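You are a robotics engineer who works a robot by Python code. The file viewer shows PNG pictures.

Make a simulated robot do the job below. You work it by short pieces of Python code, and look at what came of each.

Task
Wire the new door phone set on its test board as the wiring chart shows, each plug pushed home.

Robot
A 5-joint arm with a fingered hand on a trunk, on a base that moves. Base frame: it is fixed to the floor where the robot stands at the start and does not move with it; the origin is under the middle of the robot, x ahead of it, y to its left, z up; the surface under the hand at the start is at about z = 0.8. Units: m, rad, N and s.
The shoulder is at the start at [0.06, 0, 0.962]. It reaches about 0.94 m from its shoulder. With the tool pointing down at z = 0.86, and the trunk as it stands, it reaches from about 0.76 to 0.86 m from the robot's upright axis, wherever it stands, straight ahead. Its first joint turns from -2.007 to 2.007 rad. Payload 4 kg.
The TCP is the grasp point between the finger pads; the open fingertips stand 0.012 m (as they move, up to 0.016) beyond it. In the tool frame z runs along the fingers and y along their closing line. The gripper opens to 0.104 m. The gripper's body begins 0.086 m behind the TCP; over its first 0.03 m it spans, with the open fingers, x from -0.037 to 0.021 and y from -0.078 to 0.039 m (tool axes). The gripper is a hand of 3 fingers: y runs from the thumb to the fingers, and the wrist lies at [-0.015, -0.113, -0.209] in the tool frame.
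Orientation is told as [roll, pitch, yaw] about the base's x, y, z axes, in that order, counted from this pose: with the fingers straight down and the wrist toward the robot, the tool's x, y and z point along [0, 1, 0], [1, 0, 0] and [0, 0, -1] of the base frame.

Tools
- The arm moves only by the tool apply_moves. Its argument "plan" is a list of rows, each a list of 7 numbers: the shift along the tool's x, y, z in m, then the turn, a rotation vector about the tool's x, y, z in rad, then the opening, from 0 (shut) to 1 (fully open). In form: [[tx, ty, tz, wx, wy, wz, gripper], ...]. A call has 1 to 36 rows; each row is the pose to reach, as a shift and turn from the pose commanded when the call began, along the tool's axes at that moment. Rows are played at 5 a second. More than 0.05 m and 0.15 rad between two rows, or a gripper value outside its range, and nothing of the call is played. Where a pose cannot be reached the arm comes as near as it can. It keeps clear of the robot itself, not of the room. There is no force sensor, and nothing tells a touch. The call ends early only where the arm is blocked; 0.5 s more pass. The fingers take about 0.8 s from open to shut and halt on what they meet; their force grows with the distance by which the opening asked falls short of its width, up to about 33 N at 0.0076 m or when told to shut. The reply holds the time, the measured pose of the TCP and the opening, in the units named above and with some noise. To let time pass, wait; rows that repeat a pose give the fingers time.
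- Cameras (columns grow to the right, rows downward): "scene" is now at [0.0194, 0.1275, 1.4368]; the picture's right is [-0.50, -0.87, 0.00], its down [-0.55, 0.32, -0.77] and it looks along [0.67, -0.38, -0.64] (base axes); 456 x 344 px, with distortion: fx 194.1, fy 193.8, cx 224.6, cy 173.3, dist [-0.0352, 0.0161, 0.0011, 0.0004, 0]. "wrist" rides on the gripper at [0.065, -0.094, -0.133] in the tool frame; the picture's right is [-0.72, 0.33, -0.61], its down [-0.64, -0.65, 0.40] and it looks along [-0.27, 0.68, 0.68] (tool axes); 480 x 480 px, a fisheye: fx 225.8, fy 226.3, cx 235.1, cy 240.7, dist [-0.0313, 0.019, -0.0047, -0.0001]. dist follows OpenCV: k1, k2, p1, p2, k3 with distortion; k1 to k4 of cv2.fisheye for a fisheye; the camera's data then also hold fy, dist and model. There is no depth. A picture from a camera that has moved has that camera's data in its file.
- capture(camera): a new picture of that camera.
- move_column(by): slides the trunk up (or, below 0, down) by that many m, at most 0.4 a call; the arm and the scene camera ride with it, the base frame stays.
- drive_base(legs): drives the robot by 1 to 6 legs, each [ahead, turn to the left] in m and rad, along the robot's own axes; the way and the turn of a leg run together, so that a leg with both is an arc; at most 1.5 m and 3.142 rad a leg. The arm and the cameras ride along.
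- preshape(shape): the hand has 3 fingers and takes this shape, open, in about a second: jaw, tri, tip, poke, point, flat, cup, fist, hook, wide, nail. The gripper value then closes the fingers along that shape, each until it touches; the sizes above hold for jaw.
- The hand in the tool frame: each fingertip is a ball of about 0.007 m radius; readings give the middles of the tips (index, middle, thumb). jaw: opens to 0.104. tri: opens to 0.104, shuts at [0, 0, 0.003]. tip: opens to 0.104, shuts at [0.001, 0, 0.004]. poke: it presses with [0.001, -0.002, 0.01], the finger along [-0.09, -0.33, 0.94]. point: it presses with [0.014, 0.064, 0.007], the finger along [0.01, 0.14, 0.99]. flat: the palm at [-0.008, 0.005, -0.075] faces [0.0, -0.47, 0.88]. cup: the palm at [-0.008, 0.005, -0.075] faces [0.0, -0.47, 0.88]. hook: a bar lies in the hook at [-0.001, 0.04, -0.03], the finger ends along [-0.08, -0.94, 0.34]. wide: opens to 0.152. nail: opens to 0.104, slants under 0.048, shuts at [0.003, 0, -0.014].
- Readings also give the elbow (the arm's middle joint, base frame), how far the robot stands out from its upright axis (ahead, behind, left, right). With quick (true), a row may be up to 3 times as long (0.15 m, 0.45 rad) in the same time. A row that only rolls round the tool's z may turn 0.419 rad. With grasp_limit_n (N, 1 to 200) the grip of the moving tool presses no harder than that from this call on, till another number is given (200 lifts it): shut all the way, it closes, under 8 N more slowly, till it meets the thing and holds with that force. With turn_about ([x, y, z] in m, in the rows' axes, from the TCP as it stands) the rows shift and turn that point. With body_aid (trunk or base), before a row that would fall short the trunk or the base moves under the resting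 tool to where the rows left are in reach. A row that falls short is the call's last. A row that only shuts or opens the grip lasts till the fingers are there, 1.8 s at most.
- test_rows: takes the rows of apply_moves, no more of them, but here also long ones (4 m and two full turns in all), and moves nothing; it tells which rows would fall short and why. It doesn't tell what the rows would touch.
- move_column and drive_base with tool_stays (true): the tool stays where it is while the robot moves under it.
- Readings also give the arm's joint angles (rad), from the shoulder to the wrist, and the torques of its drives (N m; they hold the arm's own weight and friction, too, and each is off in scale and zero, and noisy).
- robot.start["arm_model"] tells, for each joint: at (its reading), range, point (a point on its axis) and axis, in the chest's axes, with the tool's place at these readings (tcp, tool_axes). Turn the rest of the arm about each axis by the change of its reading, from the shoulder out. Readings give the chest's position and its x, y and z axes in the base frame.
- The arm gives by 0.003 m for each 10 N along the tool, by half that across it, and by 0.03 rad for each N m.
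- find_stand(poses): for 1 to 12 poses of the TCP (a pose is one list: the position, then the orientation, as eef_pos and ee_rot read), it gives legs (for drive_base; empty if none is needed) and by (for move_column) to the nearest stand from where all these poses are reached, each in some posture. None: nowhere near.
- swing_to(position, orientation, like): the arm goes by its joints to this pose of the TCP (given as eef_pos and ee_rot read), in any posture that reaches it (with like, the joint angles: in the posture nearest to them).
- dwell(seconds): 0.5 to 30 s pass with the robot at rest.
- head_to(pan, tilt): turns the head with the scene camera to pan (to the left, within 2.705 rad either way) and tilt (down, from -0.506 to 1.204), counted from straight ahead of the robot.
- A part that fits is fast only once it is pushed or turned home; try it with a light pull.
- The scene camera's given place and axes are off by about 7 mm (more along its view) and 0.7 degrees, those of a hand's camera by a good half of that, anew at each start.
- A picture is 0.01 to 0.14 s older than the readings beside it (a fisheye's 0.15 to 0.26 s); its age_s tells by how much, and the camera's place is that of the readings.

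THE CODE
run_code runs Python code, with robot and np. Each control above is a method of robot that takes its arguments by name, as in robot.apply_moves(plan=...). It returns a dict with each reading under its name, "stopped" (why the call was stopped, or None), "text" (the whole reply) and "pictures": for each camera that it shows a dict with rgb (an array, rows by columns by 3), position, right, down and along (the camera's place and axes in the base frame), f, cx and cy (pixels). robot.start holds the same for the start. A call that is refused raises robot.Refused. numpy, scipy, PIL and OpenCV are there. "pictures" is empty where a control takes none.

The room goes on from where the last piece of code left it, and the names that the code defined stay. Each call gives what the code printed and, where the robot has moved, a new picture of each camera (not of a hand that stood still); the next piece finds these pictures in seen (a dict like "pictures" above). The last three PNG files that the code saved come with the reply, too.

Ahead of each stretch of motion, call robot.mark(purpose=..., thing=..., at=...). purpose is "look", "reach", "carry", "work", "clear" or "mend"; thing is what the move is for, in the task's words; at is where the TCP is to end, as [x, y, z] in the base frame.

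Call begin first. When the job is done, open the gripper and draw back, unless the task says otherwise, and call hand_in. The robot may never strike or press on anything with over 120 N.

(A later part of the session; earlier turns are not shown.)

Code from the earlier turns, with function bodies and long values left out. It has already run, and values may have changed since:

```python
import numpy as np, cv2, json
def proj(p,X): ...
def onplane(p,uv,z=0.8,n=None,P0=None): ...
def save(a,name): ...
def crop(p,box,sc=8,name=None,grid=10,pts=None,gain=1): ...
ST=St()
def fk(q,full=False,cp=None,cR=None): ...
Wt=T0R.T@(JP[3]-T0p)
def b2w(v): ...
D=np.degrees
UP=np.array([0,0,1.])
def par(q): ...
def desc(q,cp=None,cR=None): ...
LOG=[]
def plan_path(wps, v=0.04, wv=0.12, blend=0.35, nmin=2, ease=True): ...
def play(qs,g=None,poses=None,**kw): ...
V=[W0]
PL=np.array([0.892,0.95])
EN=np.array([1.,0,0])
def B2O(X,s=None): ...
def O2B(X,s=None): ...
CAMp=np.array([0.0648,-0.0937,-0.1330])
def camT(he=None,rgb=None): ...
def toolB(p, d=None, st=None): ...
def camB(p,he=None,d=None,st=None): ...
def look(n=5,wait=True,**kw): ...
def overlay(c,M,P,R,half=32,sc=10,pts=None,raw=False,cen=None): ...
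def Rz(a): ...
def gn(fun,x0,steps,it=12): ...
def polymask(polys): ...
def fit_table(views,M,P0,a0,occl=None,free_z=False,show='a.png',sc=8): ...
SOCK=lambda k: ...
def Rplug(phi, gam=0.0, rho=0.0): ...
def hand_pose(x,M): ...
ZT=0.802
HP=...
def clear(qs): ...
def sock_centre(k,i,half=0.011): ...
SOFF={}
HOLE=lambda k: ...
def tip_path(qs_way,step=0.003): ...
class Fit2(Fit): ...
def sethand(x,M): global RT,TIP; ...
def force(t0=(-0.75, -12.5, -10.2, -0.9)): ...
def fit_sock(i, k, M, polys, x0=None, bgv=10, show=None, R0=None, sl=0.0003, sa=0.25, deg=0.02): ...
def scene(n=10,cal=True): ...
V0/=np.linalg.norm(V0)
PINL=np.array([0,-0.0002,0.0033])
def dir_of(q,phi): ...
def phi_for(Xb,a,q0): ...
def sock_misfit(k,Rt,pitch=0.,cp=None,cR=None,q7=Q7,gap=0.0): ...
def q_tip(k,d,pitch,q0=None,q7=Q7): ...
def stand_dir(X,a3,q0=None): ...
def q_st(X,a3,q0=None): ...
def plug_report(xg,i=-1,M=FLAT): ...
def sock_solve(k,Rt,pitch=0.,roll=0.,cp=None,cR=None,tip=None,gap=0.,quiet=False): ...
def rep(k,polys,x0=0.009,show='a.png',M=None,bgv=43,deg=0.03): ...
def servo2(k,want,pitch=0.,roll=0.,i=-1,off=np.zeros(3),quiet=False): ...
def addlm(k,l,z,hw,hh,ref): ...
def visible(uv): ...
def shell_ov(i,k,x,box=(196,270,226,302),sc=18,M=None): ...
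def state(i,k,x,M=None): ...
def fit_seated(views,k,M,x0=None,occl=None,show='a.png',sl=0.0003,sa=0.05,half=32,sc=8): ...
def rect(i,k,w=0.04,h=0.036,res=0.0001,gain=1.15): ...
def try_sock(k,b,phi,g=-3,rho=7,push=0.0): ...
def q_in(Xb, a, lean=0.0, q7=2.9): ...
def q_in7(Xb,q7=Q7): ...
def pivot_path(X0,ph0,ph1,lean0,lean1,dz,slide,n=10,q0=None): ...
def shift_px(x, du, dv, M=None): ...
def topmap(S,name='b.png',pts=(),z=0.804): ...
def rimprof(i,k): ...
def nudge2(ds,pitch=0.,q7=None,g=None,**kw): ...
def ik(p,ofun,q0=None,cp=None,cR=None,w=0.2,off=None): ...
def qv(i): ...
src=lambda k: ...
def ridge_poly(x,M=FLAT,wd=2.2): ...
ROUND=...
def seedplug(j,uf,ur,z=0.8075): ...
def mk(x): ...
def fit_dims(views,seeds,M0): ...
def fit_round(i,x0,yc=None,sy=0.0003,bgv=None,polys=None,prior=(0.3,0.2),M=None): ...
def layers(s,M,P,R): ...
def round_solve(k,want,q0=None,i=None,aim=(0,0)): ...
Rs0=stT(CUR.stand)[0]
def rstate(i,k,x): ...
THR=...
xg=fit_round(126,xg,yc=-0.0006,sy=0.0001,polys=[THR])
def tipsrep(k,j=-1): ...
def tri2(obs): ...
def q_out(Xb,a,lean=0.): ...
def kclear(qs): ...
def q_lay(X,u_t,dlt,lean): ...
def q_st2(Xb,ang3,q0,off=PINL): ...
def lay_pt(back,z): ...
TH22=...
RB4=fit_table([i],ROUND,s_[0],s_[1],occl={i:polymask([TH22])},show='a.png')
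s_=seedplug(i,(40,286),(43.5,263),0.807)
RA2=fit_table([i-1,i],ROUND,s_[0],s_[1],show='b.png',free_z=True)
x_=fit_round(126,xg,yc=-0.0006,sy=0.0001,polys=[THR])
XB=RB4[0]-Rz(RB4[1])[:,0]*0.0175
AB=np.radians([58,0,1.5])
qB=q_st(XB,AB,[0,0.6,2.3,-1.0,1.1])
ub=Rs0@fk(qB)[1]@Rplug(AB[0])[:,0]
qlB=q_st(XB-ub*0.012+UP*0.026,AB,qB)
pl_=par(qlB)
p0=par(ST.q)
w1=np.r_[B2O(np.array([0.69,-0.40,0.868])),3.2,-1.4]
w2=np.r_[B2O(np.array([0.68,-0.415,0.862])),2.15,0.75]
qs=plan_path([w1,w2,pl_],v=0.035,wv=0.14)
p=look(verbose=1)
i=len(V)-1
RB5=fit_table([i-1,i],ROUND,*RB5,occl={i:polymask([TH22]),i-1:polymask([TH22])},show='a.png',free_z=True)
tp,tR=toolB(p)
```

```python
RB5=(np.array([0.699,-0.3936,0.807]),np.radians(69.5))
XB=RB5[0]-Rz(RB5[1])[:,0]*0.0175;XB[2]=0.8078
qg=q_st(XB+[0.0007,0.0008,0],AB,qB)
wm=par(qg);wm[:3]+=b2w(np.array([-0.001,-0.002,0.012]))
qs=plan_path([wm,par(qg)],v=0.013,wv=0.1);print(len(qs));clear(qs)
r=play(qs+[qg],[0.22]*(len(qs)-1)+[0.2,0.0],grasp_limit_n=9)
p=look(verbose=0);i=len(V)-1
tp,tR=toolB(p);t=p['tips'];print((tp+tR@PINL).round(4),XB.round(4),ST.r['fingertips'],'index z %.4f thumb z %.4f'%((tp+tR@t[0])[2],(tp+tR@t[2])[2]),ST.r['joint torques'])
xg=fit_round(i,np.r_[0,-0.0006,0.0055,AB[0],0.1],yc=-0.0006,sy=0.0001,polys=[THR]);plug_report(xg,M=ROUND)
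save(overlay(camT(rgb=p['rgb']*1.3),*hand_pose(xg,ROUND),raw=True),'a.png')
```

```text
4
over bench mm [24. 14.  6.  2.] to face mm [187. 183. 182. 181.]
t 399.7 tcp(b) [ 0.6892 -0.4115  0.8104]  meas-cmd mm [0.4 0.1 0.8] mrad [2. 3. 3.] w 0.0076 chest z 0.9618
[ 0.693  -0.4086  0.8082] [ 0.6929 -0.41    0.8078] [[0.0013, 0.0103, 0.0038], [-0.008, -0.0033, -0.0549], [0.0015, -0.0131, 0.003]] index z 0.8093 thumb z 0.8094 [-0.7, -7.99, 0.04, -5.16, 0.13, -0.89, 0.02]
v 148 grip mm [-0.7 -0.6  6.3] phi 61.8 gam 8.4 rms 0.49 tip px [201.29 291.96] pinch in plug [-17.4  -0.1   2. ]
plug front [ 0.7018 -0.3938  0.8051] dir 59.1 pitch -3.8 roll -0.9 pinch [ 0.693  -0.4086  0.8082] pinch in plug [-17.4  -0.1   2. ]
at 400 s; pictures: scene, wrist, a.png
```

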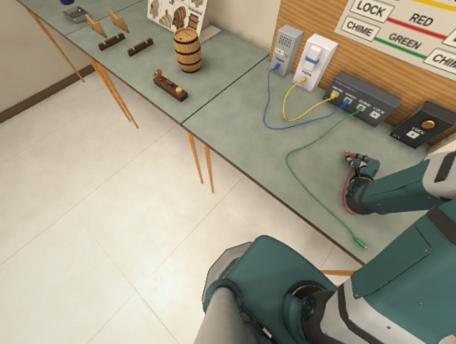

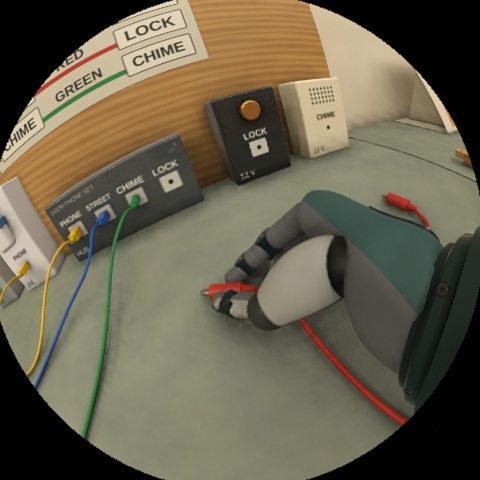

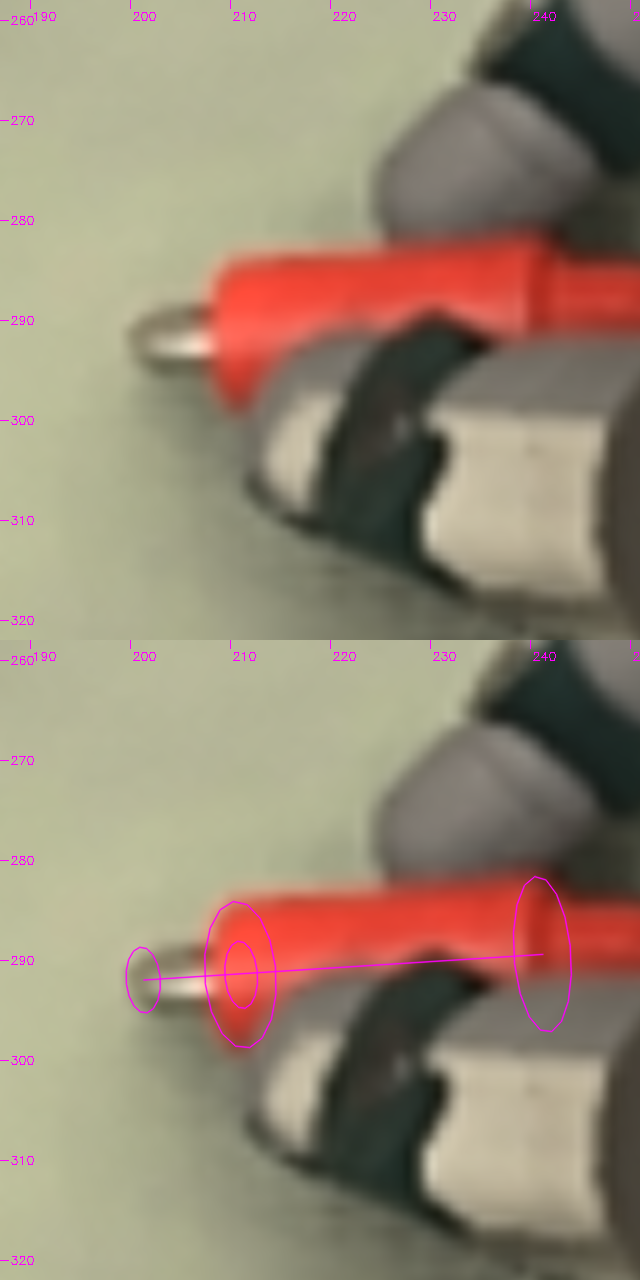

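```python
THR2=[(x,y+1.3) for x,y in THR]
def fit_bench(i,x0,z,polys,sz=0.0003):
    M=ROUND;c=camT(rgb=V[i]['rgb']);tp,tR=toolB(V[i]);x=np.array(x0[:5],float);occ=polymask(polys);f6=lambda x:np.r_[x,0]
    def con(x):
        _,Pt,Rt=hand_pose(f6(x),M);return np.r_[((tp+tR@x[:3])[2]-z)/sz,(tR@Rt[:,0])[2]/0.008]*4
    for rep_ in range(2):
        f=Fit2(c,*hand_pose(f6(x),M),occl=occ,margin=3);f.setup(*hand_pose(f6(x),M))
        x,e=gn(lambda x:np.r_[f.res(*hand_pose(f6(x),M)),con(x)],x,[3e-4]*3+[0.015,0.015],it=12)
    x=f6(x);_,Pt,Rt=hand_pose(x,M);tip=Pt+Rt[:,0]*M['Ls']
    print('v',i,'grip mm',(x[:3]*1e3).round(1),'phi %.1f gam %.1f'%tuple(D(x[3:5])),'rms %.2f'%e,'tip px',proj(c,tip)[0].round(2),'pinch in plug',((PINL-Pt)@Rt*1e3).round(1));return x
xb=fit_bench(i,xg,0.8073,[THR2]);plug_report(xb,M=ROUND)
x_=fit_round(i,xb,yc=-0.0015,sy=0.0001,polys=[THR2]);plug_report(x_,M=ROUND)
xg=0.5*(xb+x_);sethand(xg,ROUND);print(xg)
qe=round_solve('hL',-EN*0.014);pe=par(qe);p0=par(ST.q);print(desc(qe))
w1=p0.copy();w1[:3]+=b2w(np.array([0.008,0.003,0.04]));w1[4]+=0.12;w1[3]+=0.06
w2=pe.copy();w2[:3]+=b2w(np.array([-0.03,-0.005,0.012]));w2[4]-=0.12
qs=plan_path([w1,w2,pe],v=0.025,wv=0.13);print(len(qs));clear(qs)
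P,R=fk(qe);Xh=O2B(P+HP@R.T);print('hand l range near green plug',Xh[Xh[:,2]<0.87][:,1].max(),HOLE('hC'))
```

```text
v 148 grip mm [-0.6 -1.   5.5] phi 58.7 gam 11.2 rms 0.63 tip px [200.53 292.15] pinch in plug [-16.6  -0.5   1.7]
plug front [ 0.7005 -0.3937  0.8063] dir 61.9 pitch -0.8 roll -1.3 pinch [ 0.693  -0.4086  0.8082] pinch in plug [-16.6  -0.5   1.7]
v 148 grip mm [-0.3 -1.5  4.6] phi 58.7 gam 11.1 rms 0.57 tip px [200.48 292.19] pinch in plug [-16.2  -1.1   1. ]
plug front [ 0.6997 -0.3938  0.807 ] dir 61.8 pitch -0.8 roll -1.3 pinch [ 0.693  -0.4086  0.8082] pinch in plug [-16.2  -1.1   1. ]
[-4.71914960e-04 -1.23429832e-03  5.05367240e-03  1.02481462e+00
  1.94507063e-01  0.00000000e+00]
q [-0.214  0.592  1.673  0.277  2.716] e 0.0000 over bench 24
q [-0.21  0.59  1.67  0.28  2.72] tcp [ 0.843 -0.398  0.851] tilt 33.6 ytilt -65.1 ydir -118.0 wrist [ 0.681 -0.428  1.024] elbow [ 0.39  -0.482  1.223] cam [ 0.782 -0.471  0.999]
15
over bench mm [13. 33. 38. 37. 36. 35. 34. 33. 34. 33. 34. 34. 33. 27. 24.] to face mm [179. 174. 164. 155. 145. 135. 125. 115. 105.  94.  84.  72.  59.  43.
  35.]
hand l range near green plug -0.39497349929306974 [ 0.88851818 -0.33645471  0.85049366]
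at 400 s; pictures: none, as the robot has not moved
```

```python
robot.mark(purpose='carry',thing='second red plug to hub LOCK',at=list(map(float,fk(qe)[0])))
r=play(qs,0.0)
p=look(verbose=1);i=len(V)-1;print(ST.r['fingertips']);iL=i
T0=np.array(ST.r['joint torques'])[[0,1,3,5]];print('T0',T0)
x_=fit_round(i,xg,yc=xg[1],sy=0.0001,bgv=127,polys=[THR2])
d,L=rstate(i,'hL',x_)
save(overlay(camT(rgb=p['rgb']*1.3),*hand_pose(x_,ROUND),raw=True),'a.png')
save(shell_ov(i,'hL',x_,box=(180,274,226,308),M=ROUND),'b.png')
```

```text
t 403.6 tcp(b) [ 0.844  -0.3979  0.8508]  meas-cmd mm [ 1.  -0.1 -0.7] mrad [-1.  1.  2.] w 0.0091 chest z 0.9618
he [-2.8 -1.1  2.6  0.7  4.7  3.1  1.7  1.3  1.8 -0.4] +- [0.2 0.1 0.4 0.5 0.4 0.5] planes [0.8885 0.9469] [0.5 0.6] sock z 0.8502 stand 1 [ 0.6  0.2 11.8]
 v 149 4 rms 0.07 d [ 0.1 -0.4 -0.4  0.2  0.5  0. ]
[[0.0007, 0.0108, 0.0043], [-0.008, -0.0033, -0.0549], [0.0015, -0.0131, 0.003]]
T0 [ -0.67 -11.74 -10.2   -0.67]
v 149 grip mm [-0.9 -1.2  5.2] phi 58.0 gam 8.5 rms 0.40 tip px [201.07 291.27] pinch in plug [-16.3  -0.9   1.8]
tip-hole [-14.64  -1.24  -1.93] yaw -1.6 pitch up -2.3 off los [ 10.32 -23.21] los [ 1.    0.79 -1.45] hole px [185.3  294.43] tip px [201.07 291.27] pinch-hole [-40.2  -2.5  -1. ]
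at 404 s; pictures: scene, wrist, a.png, b.png
```

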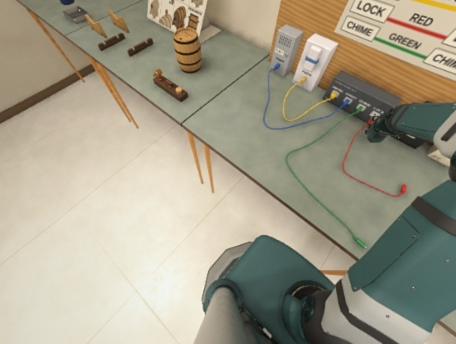

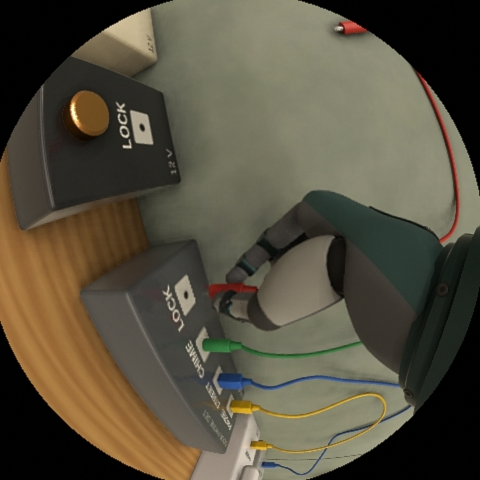

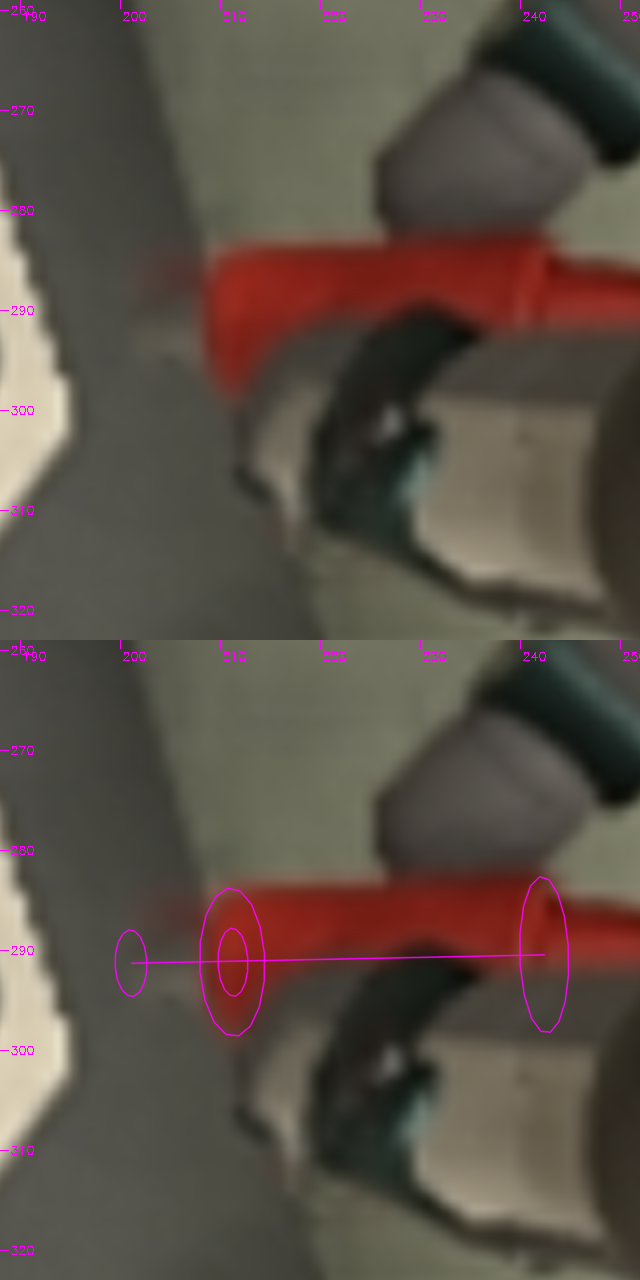

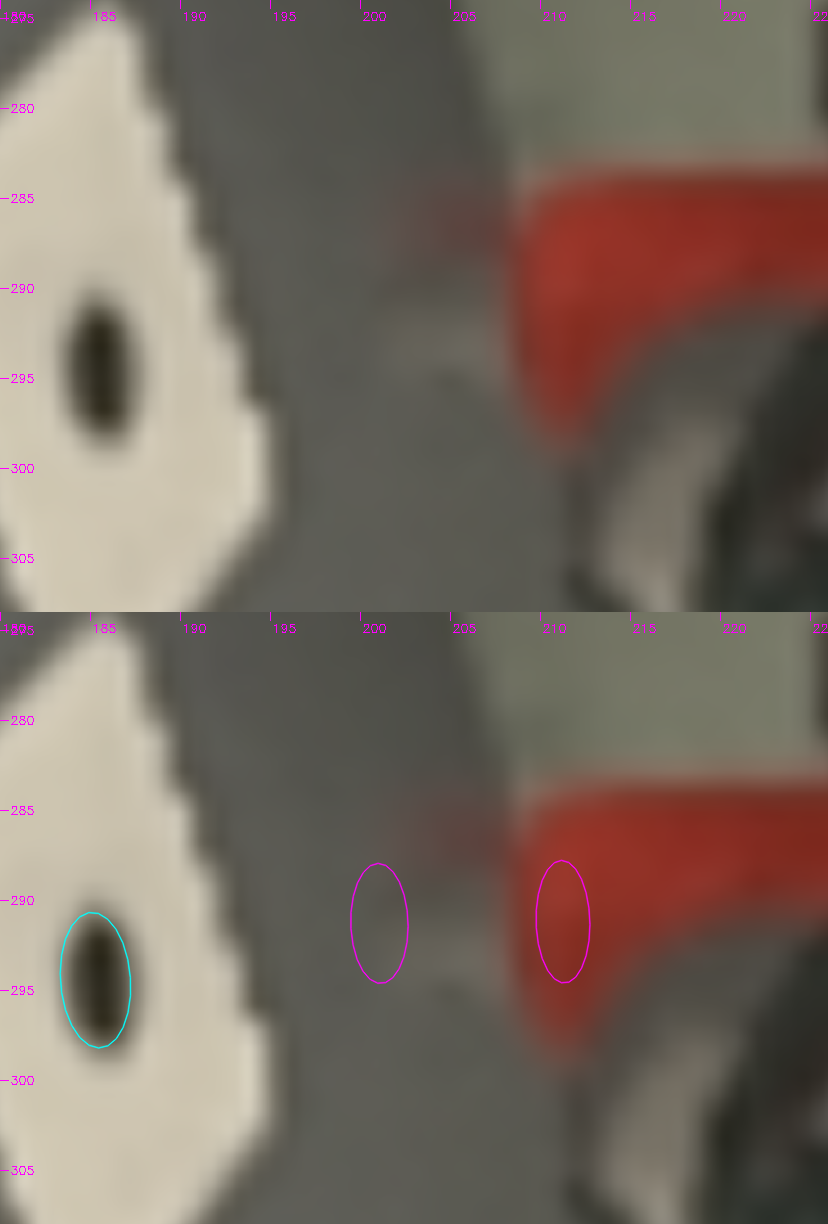

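```python
c_=sock_centre('hL',iL,half=0.007);print(((c_[0]-HOLE('hL'))*1e3).round(2),c_[1:]);SOFF['hL']=c_[0]-SOCK('hL')
xg=x_.copy();d,L=rstate(iL,'hL',xg)
want=np.array([-0.003,0.0004,0.0003])
q=round_solve('hL',want,q0=ST.q,i=iL)
robot.mark(purpose='work',thing='second red plug into hub LOCK',at=list(map(float,fk(q)[0]+b2w(EN*0.012))))
r=play(tip_path([q],0.004),0.0)
p=look(verbose=0);i=len(V)-1
d,L=rstate(i,'hL',xg);print(force(T0))
x_=fit_round(i,xg,yc=xg[1],sy=0.0001,bgv=iL,polys=[THR2]);rstate(i,'hL',x_);sethand(xg,ROUND)
save(shell_ov(i,'hL',x_,box=(186,276,226,306),M=ROUND),'b.png')
```

```text
[ 0.    0.35 -0.38] (np.float64(5.630690275108652), np.float64(5.607015412334712))
tip-hole [-14.64  -1.59  -1.55] yaw -1.6 pitch up -2.3 off los [ 10.03 -22.89] los [ 1.    0.79 -1.46] hole px [185.61 294.56] tip px [201.07 291.27] pinch-hole [-40.2  -2.9  -0.6]
q [-0.21   0.614  1.653  0.238  2.676] e 0.0000 over bench 23
t 405.0 tcp(b) [ 0.854  -0.3955  0.8528]  meas-cmd mm [-0.7  1.2  0.6] mrad [ 1.  2. -2.] w 0.0091 chest z 0.9618
tip-hole [-2.73  1.82  0.66] yaw -0.1 pitch up 0.0 off los [ 4.08 -3.65] los [ 1.    0.83 -1.58] hole px [197.96 289.  ] tip px [201.07 291.28] pinch-hole [-28.3  -0.1   0.6]
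[ 1.1  0.2 -0.4]
v 150 grip mm [-1.1 -1.2  4.9] phi 59.5 gam 7.7 rms 0.42 tip px [201.86 291.48] pinch in plug [-15.9  -0.9   1.8]
tip-hole [-3.1   2.28  0.16] yaw 0.9 pitch up -1.3 off los [ 4.86 -4.73] los [ 1.    0.83 -1.58] hole px [197.96 289.  ] tip px [201.86 291.48] pinch-hole [-28.3  -0.1   0.6]
at 405 s; pictures: scene, wrist, b.png
```

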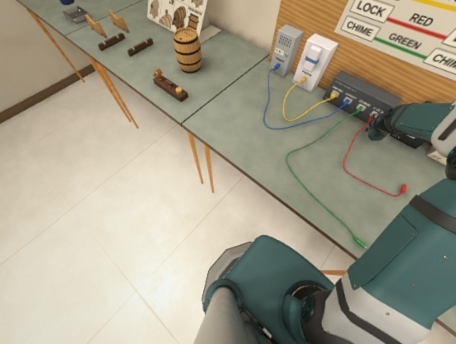

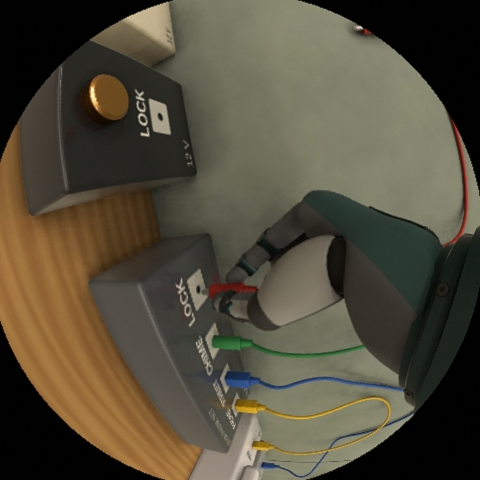

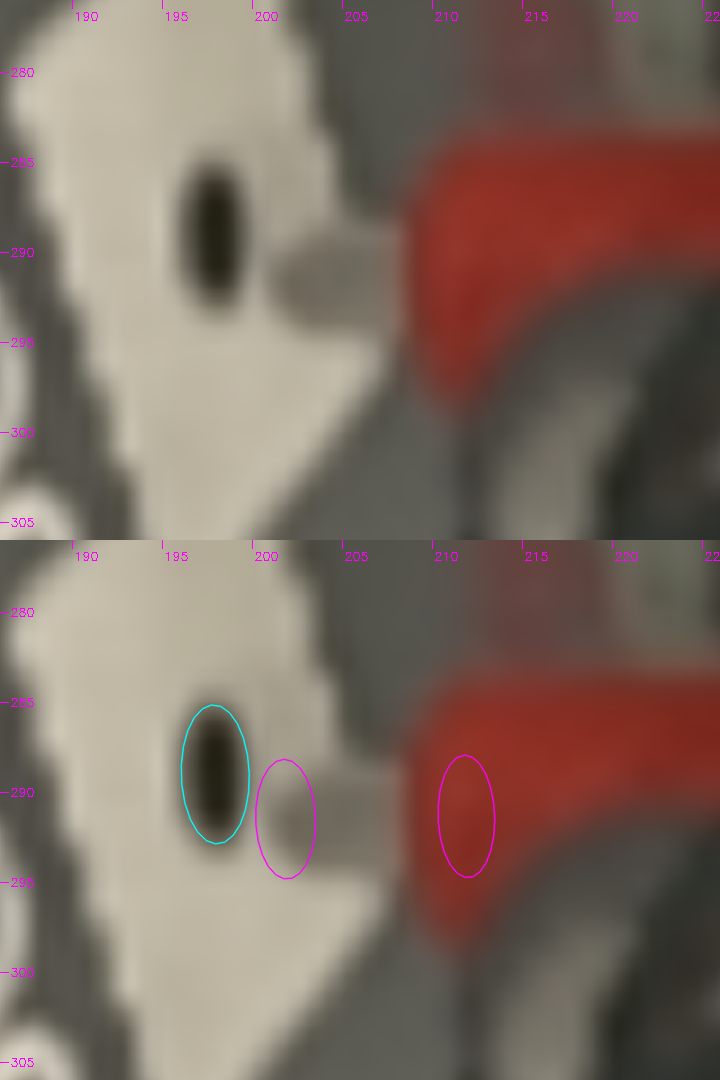

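```python
r=nudge2(np.array([[0.6,-1.4,-0.2],[1.5,-2.0,-0.3]])*1e-3,g=0.0)
p=look(verbose=0,free=False);i=len(V)-1
d,L=rstate(i,'hL',xg);print(force(T0))
x_=fit_round(i,xg,yc=xg[1],sy=0.0001,bgv=iL,polys=[THR2]);rstate(i,'hL',x_);sethand(xg,ROUND)
save(shell_ov(i,'hL',x_,box=(186,276,226,306),M=ROUND),'b.png')
```

```text
t 405.9 tcp(b) [ 0.8559 -0.3963  0.8516]  meas-cmd mm [-0.3  2.3 -0.3] mrad [2. 2. 0.] w 0.0091 chest z 0.9618
tip-hole [-2.04  1.16  0.59] yaw -0.1 pitch up -0.0 off los [ 2.88 -2.66] los [ 1.    0.84 -1.59] hole px [198.85 289.73] tip px [201.07 291.28] pinch-hole [-27.6  -0.8   0.5]
[ 0.4 -0.6  0.1]
v 151 grip mm [-1.2 -1.2  5. ] phi 59.2 gam 7.9 rms 0.46 tip px [201.74 291.5 ] pinch in plug [-16.   -0.9   1.8]
tip-hole [-2.37  1.57  0.21] yaw 0.7 pitch up -1.0 off los [ 3.57 -3.57] los [ 1.    0.84 -1.59] hole px [198.85 289.73] tip px [201.74 291.5 ] pinch-hole [-27.6  -0.8   0.5]
at 406 s; pictures: scene, wrist, b.png
```

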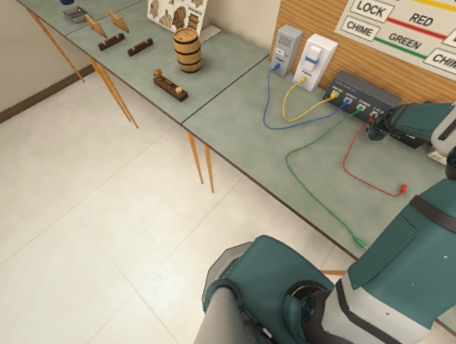

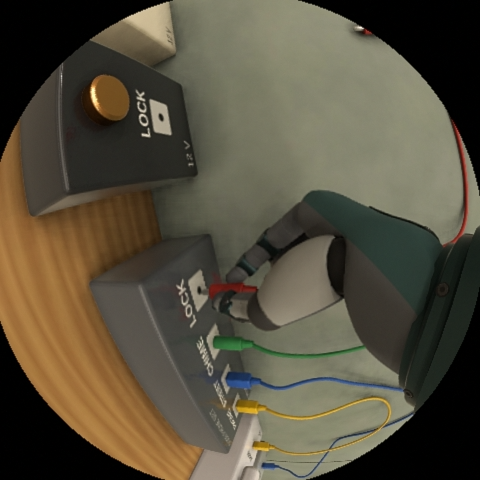

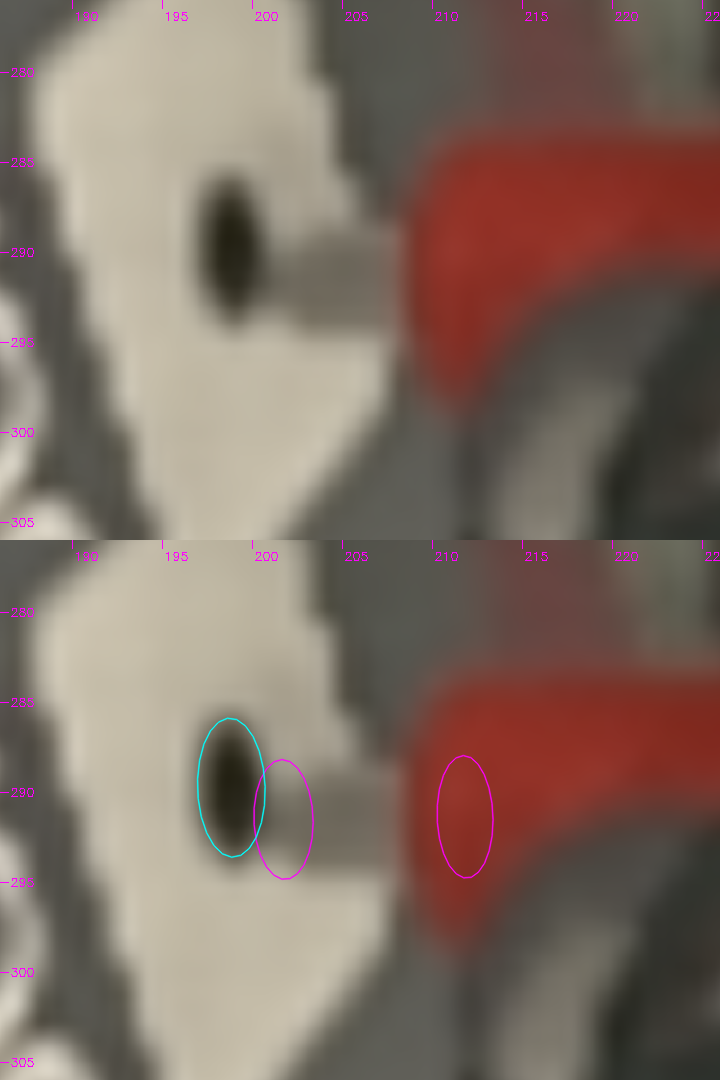

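```python
r=nudge2(np.array([[0.4,-1.3,-0.2],[1.4,-1.4,-0.3],[3.0,-1.4,-0.3],[4.8,-1.3,-0.3],[6.6,-1.3,-0.3],[8.0,-1.3,-0.3]])*1e-3,g=0.0)
p=look(verbose=0,free=False);i=len(V)-1
d,L=rstate(i,'hL',xg);print(force(T0),ST.r['fingertips'])
xk=fit_sock(i,'hL',ROUND,[THR2],x0=[0.004,0,0,0,0,0],bgv=iL,show='a.png',sl=0.0002);tipsrep('hL')
```

```text
t 408.1 tcp(b) [ 0.8647 -0.4     0.8508]  meas-cmd mm [ 0.5 -0.  -0.8] mrad [0. 1. 1.] w 0.0003 chest z 0.9618
tip-hole [ 6.71 -1.14 -0.03] yaw -0.3 pitch up 0.1 off los [-7.52 11.67] los [ 1.    0.95 -1.74] hole px [208.69 292.44] tip px [201.07 291.28] pinch-hole [-18.9  -3.   -0.1]
[0.1 0.1 0.1] [[0.0021, 0.0025, 0.0047], [-0.0098, -0.0028, -0.0528], [0.0001, -0.0061, 0.0038]]
v 152 depth 1.5 off l,z [0. 0.] roll,pitch(+down),yaw [-0.  -3.6  6.9] rms 0.74 pinch in plug [-10.2   2.1   0.3] pinch-hole [-17.9  -2.5   1. ]
PINL [-18.9  -3.   -0.1] index [-17.   -5.2  -2.5] thumb [-17.5  -0.5   5.1] line left of axis -3.1 lag [ 0.2 -0.7  0.5]
at 409 s; pictures: scene, wrist, a.png
```

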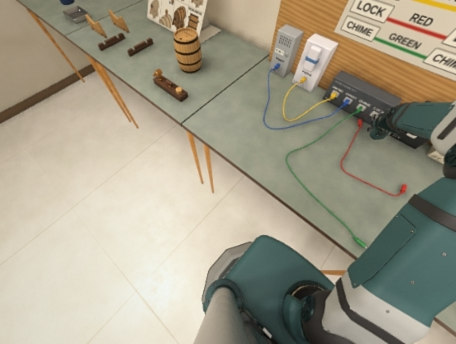

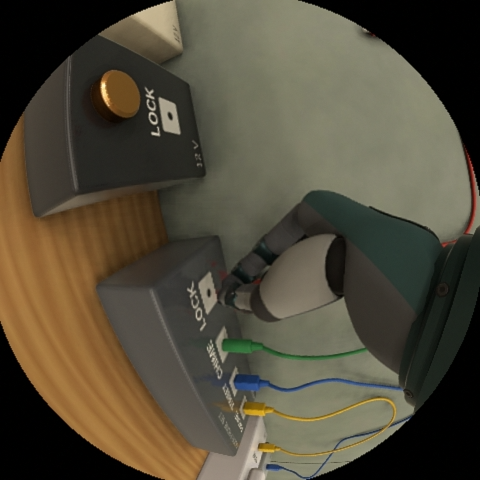

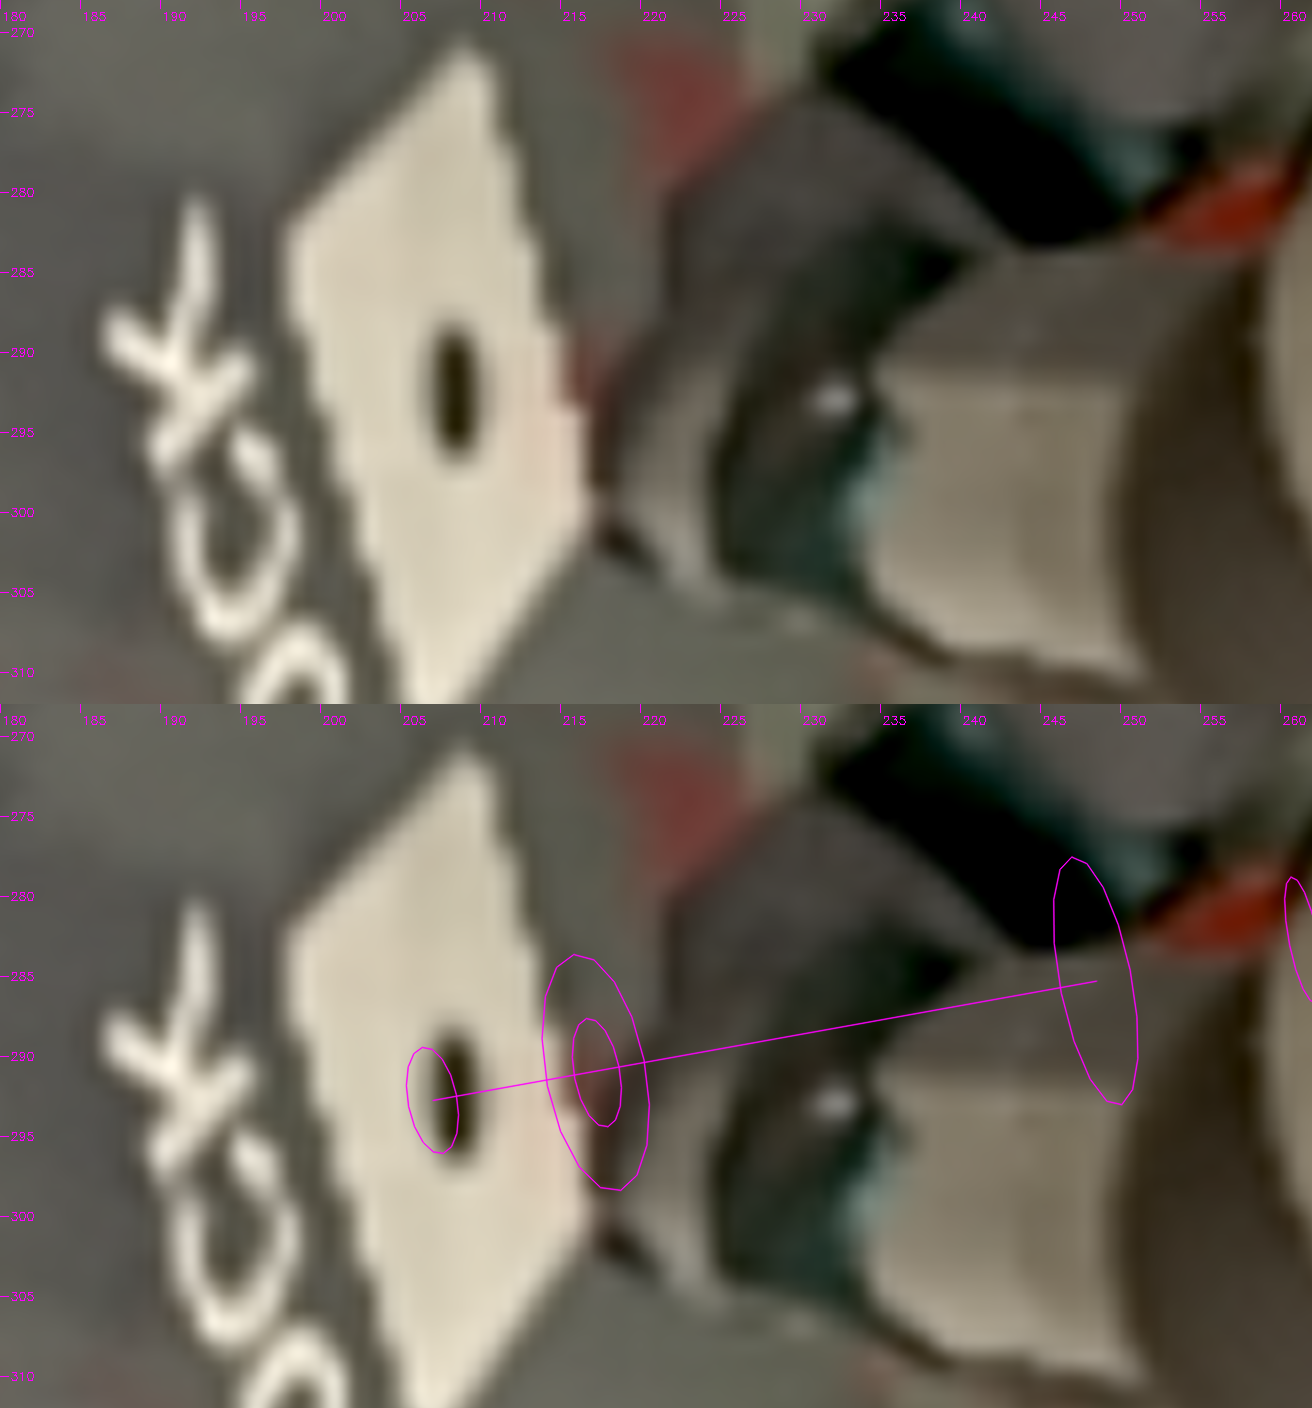

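```python
S=scene();topmap(S)
save(crop(S,(330,95,430,205),8,gain=1.3),'a.png')
save(crop(camB(V[-1]),(190,230,330,350),7,gain=1.5),'c.png')
```

```text
at 409 s; pictures: b.png, a.png, c.png
```

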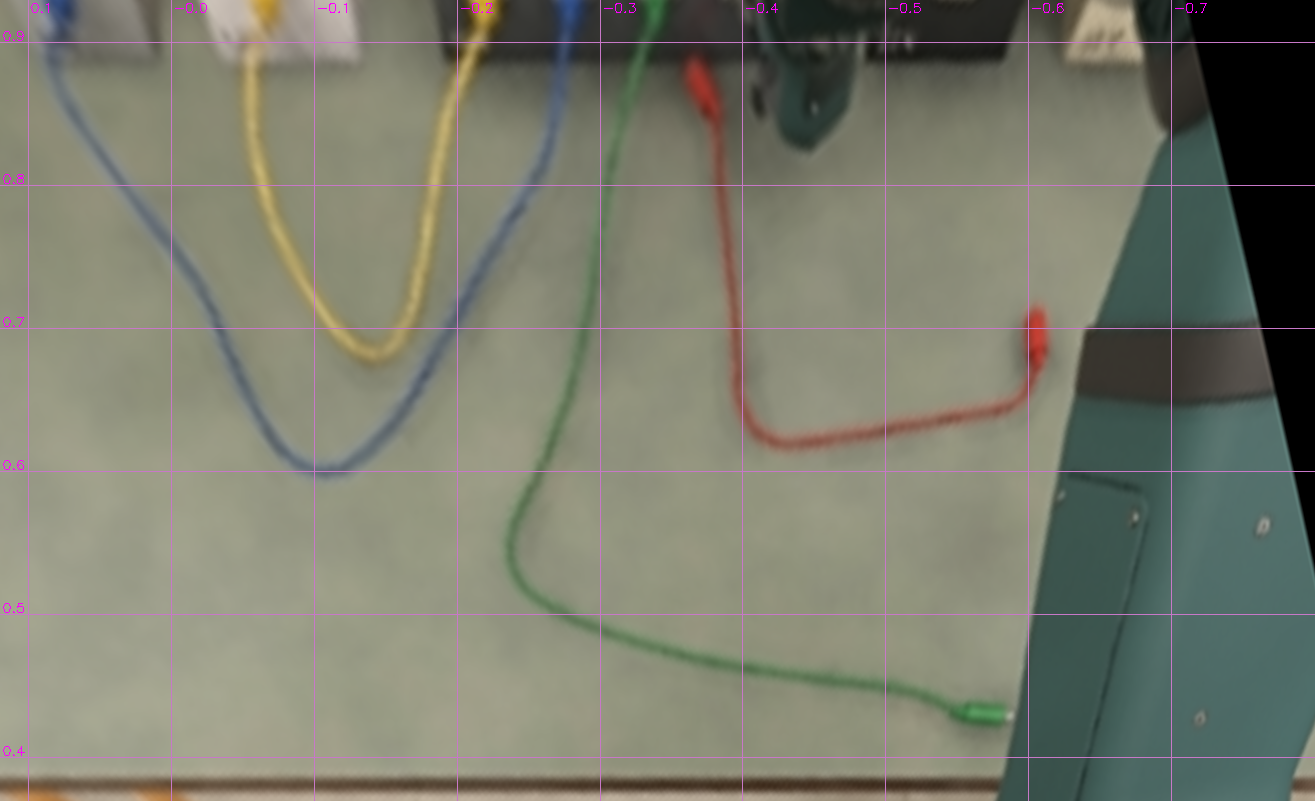

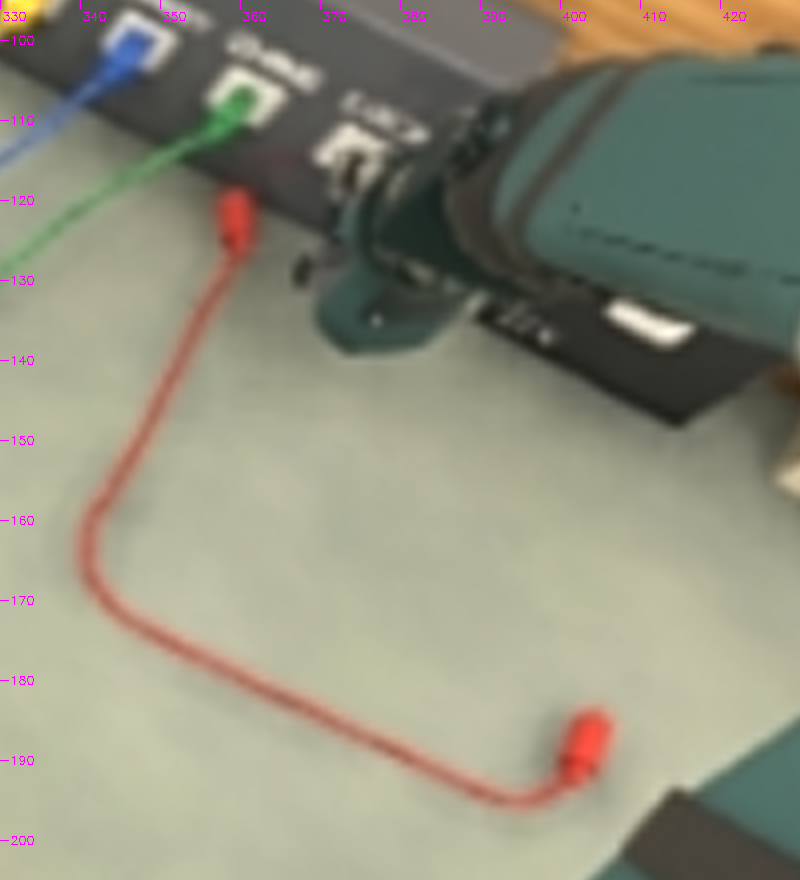

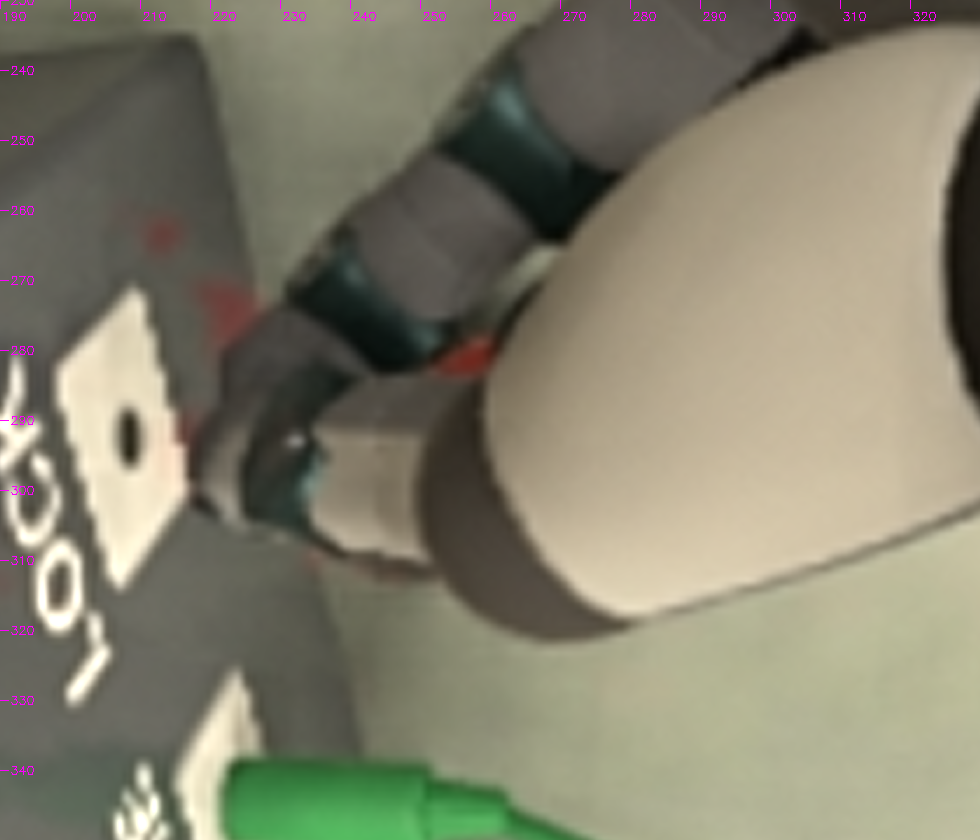

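```python
print((HP*1e3).round(0).astype(int).tolist())
for L_ in LOG[-12:]: print(round(L_[0],1),O2B(L_[3]).round(4),L_[7])
for j in range(120,len(V)):
    tp,tR=toolB(V[j]);t=V[j]['tips'];print(j,(t[0]*1e3).round(1),(t[2]*1e3).round(1),'z %.4f %.4f'%((tp+tR@t[0])[2],(tp+tR@t[2])[2]))
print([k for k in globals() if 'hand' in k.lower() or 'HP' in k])
```

```text
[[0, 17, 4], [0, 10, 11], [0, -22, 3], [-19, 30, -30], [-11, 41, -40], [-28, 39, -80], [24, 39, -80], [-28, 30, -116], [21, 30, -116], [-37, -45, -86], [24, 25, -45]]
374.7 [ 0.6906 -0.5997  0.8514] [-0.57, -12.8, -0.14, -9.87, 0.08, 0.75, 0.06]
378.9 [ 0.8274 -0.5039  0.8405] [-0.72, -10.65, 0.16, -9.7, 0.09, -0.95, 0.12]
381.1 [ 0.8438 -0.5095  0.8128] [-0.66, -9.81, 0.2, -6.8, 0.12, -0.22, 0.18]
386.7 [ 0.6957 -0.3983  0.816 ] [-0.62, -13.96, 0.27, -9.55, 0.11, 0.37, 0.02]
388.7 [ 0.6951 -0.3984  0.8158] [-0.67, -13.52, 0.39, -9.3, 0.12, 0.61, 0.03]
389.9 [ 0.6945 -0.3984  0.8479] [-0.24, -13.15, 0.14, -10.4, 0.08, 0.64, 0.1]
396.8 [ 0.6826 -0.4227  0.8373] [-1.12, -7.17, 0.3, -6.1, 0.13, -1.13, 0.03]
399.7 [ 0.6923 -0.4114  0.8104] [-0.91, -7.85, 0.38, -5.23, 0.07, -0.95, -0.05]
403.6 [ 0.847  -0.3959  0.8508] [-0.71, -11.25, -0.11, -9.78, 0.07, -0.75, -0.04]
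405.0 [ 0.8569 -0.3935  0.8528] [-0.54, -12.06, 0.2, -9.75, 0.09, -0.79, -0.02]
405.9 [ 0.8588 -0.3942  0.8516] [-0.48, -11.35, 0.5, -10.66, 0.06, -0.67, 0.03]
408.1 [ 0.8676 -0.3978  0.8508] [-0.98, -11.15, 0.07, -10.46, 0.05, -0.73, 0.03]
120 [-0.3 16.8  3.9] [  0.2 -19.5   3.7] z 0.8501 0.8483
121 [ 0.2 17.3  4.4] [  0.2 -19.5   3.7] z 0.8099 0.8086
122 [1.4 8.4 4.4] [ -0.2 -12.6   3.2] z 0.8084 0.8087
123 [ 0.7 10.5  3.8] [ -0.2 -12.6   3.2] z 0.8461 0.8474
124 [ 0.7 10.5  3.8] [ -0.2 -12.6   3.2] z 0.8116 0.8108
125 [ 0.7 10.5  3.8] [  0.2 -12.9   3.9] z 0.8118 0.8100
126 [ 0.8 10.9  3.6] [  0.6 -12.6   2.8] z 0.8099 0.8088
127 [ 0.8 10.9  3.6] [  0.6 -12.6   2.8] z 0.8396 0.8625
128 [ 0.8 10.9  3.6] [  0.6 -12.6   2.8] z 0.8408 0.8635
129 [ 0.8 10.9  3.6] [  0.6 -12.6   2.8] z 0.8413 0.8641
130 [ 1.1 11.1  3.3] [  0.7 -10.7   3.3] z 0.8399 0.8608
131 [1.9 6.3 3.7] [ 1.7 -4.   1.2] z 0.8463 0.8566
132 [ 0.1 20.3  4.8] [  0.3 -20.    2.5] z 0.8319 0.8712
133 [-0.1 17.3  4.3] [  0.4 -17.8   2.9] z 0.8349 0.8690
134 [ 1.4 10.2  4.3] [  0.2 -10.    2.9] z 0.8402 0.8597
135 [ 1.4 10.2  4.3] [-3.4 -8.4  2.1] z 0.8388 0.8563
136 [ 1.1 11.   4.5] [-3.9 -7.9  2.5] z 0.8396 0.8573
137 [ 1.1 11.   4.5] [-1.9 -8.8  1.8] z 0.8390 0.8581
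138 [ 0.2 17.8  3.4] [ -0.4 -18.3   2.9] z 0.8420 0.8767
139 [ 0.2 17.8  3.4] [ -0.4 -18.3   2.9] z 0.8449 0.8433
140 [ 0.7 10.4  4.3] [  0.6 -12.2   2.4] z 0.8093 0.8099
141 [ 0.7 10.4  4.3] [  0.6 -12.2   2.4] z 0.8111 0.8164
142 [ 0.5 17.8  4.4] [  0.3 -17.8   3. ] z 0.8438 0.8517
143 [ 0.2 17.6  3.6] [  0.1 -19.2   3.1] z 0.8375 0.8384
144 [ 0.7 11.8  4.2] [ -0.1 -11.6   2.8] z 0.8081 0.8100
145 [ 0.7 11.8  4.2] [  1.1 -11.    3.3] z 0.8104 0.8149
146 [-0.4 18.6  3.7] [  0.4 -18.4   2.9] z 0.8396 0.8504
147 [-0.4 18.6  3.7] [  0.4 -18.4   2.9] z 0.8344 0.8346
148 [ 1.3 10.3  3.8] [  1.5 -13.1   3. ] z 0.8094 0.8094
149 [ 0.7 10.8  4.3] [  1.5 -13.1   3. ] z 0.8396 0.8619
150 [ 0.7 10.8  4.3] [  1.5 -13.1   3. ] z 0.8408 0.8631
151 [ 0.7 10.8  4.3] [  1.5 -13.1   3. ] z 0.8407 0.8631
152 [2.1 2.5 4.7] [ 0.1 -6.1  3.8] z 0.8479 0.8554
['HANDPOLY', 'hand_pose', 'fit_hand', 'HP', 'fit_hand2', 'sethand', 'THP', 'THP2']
at 409 s; pictures: none, as the robot has not moved
```

```python
c=camT()
save(crop(V[147],(200,180,350,345),6,gain=1.3),'a.png')
for uv in ((237,270),(248,259),(269,241),(306,209)):
    print(uv,[ (onplane(c,np.array([uv],float),n=np.array([1.,0,0]),P0=np.array([x,0,0]))[0]*1e3).round(0) for x in (0,0.005,0.01)])
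s_=[onplane(S,np.array([uv],float),n=UP,P0=np.array([0,0,0.808]))[0].round(4) for uv in ((359.3,120),(359.8,125.5),(404.2,185.5),(402.3,191))];print(s_)
print(RA2)
```

```text
(237, 270) [array([ 0., 20.,  5.]), array([ 5., 11., -6.]), array([ 10.,   3., -16.])]
(248, 259) [array([ 0., 27., -6.]), array([  5.,  18., -15.]), array([ 10.,  10., -25.])]
(269, 241) [array([  0.,  37., -27.]), array([  5.,  27., -35.]), array([ 10.,  17., -43.])]
(306, 209) [array([  0.,  51., -63.]), array([  5.,  41., -68.]), array([ 10.,  30., -73.])]
[array([ 0.875, -0.365,  0.808]), array([ 0.8491, -0.3786,  0.808 ]), array([ 0.7029, -0.6025,  0.808 ]), array([ 0.6781, -0.6046,  0.808 ])]
(array([ 0.70773646, -0.60168578,  0.80887589]), np.float64(0.14711608806618337))
at 409 s; pictures: a.png
```

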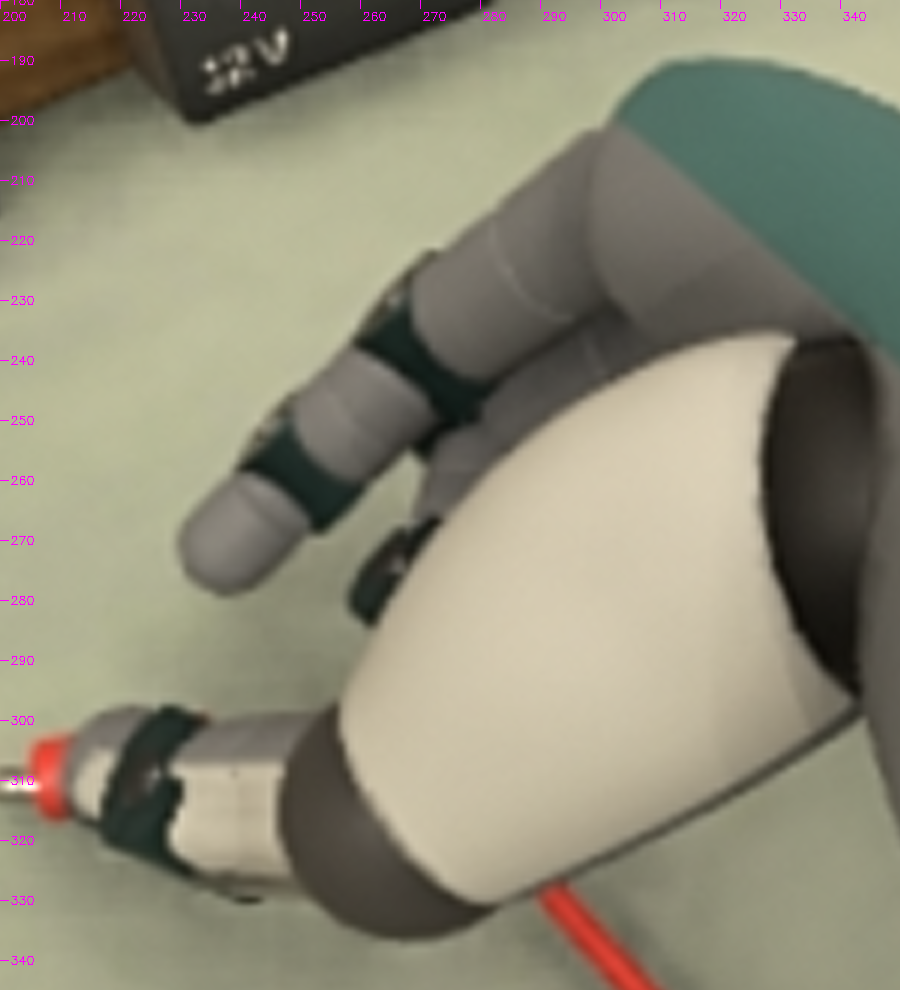

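```python
HP=np.array([[0,17,4],[0,10,11],[0,-22,3],[-19,30,-30],[-11,41,-40],[-28,39,-80],[24,39,-80],[-28,30,-116],[21,30,-116],[-37,-45,-86],[24,25,-45],[0,25,4],[0,-26,3],[2,32,-9]])*1e-3
LOST=(PINL-CAMp)/np.linalg.norm(PINL-CAMp)
RB6=(np.array([0.876,-0.365,0.807]),np.radians(28))
XB=RB6[0]-Rz(RB6[1])[:,0]*0.017;XB[2]=0.8085
AB=np.radians([56,0,1.5]);qB=q_st(XB,AB,[0,0.6,2.0,-0.6,1.1]);print(desc(qB));clear([qB])
Lb=Rs0@fk(qB)[1]@LOST
qlB=q_st(XB-Lb*0.028+UP*0.004,AB,qB);pl_=par(qlB);p0=par(ST.q);print(desc(qlB))
w1=p0.copy();w1[:3]+=b2w(np.array([-0.025,0.003,0.002]));w1[4]-=0.35;w1[3]-=0.08
qs=plan_path([w1,pl_],v=0.025,wv=0.135);print(len(qs));clear(qs)
G=np.array([[0.888,-0.336,0.85],[0.87,-0.336,0.85],[0.85,-0.336,0.85],[0.83,-0.333,0.843],[0.81,-0.327,0.832],[0.79,-0.32,0.82],[0.76,-0.31,0.808]])
print('to green',[int(1e3*np.linalg.norm(O2B(fk(q)[0]+HP@fk(q)[1].T)[:,None]-G,axis=2).min()) for q in qs+[qB]])
robot.mark(purpose='mend',thing='second red plug: pick it up again from the bench',at=list(map(float,fk(qB)[0])))
r=play(qs,0.21)
p=look(verbose=1);i=len(V)-1
TH21=[(209.5,311),(211,304.5),(216,298.5),(223,296.7),(230,296.7),(235,299),(256,297),(258,286),(264,278),(280,278),(280,345),(205,345)]
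IN21=[(228,270),(232,261),(240,255),(256,268),(248,276),(240,281),(232,279)]
RB7=fit_table([i],ROUND,*RB6,occl={i:polymask([TH21,IN21])},show='a.png')
tp,tR=toolB(p);print((tp+tR@PINL-XB).round(4),'lag',((O2B(p['cp'])-tp)*1e3).round(1))
```

```text
q [-0.19  0.74  1.81 -0.54  1.16] tcp [ 0.857 -0.377  0.81 ] tilt 56.0 ytilt 1.5 ydir -38.5 wrist [ 0.653 -0.448  0.912] elbow [ 0.428 -0.482  1.186] cam [ 0.735 -0.375  0.936]
over bench mm [2.] to face mm [7.]
q [-0.19  0.65  1.89 -0.53  1.16] tcp [ 0.837 -0.377  0.834] tilt 56.0 ytilt 1.5 ydir -38.2 wrist [ 0.633 -0.449  0.936] elbow [ 0.406 -0.484  1.209] cam [ 0.715 -0.375  0.96 ]
14
over bench mm [23. 24. 25. 25. 25. 25. 25. 25. 26. 27. 29. 28. 27. 27.] to face mm [18. 26. 33. 35. 36. 36. 34. 33. 31. 30. 28. 28. 27. 27.]
to green [54, 50, 46, 43, 40, 38, 36, 33, 30, 27, 26, 27, 27, 28, 43]
t 411.9 tcp(b) [ 0.837  -0.3765  0.8341]  meas-cmd mm [-0.3  0.8 -0.4] mrad [-1.  1.  3.] w 0.0227 chest z 0.9618
he [-2.8 -1.1  2.7  0.6  4.7  3.   1.7  1.4  1.9 -0.4] +- [0.2 0.1 0.4 0.5 0.4 0.5] planes [0.8886 0.947 ] [0.5 0.6] sock z 0.8502 stand 1 [ 0.6  0.2 11.8]
 v 153 6 rms 0.08 d [-0.2  0.1  0.2 -1.   2.2  1. ]
plug front [ 0.8769 -0.3646  0.807 ] dir 27.4 rms 0.41
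[-0.0204  0.0006  0.0244] lag [ 0.9 -0.8 -0.3]
at 412 s; pictures: scene, wrist, a.png
```

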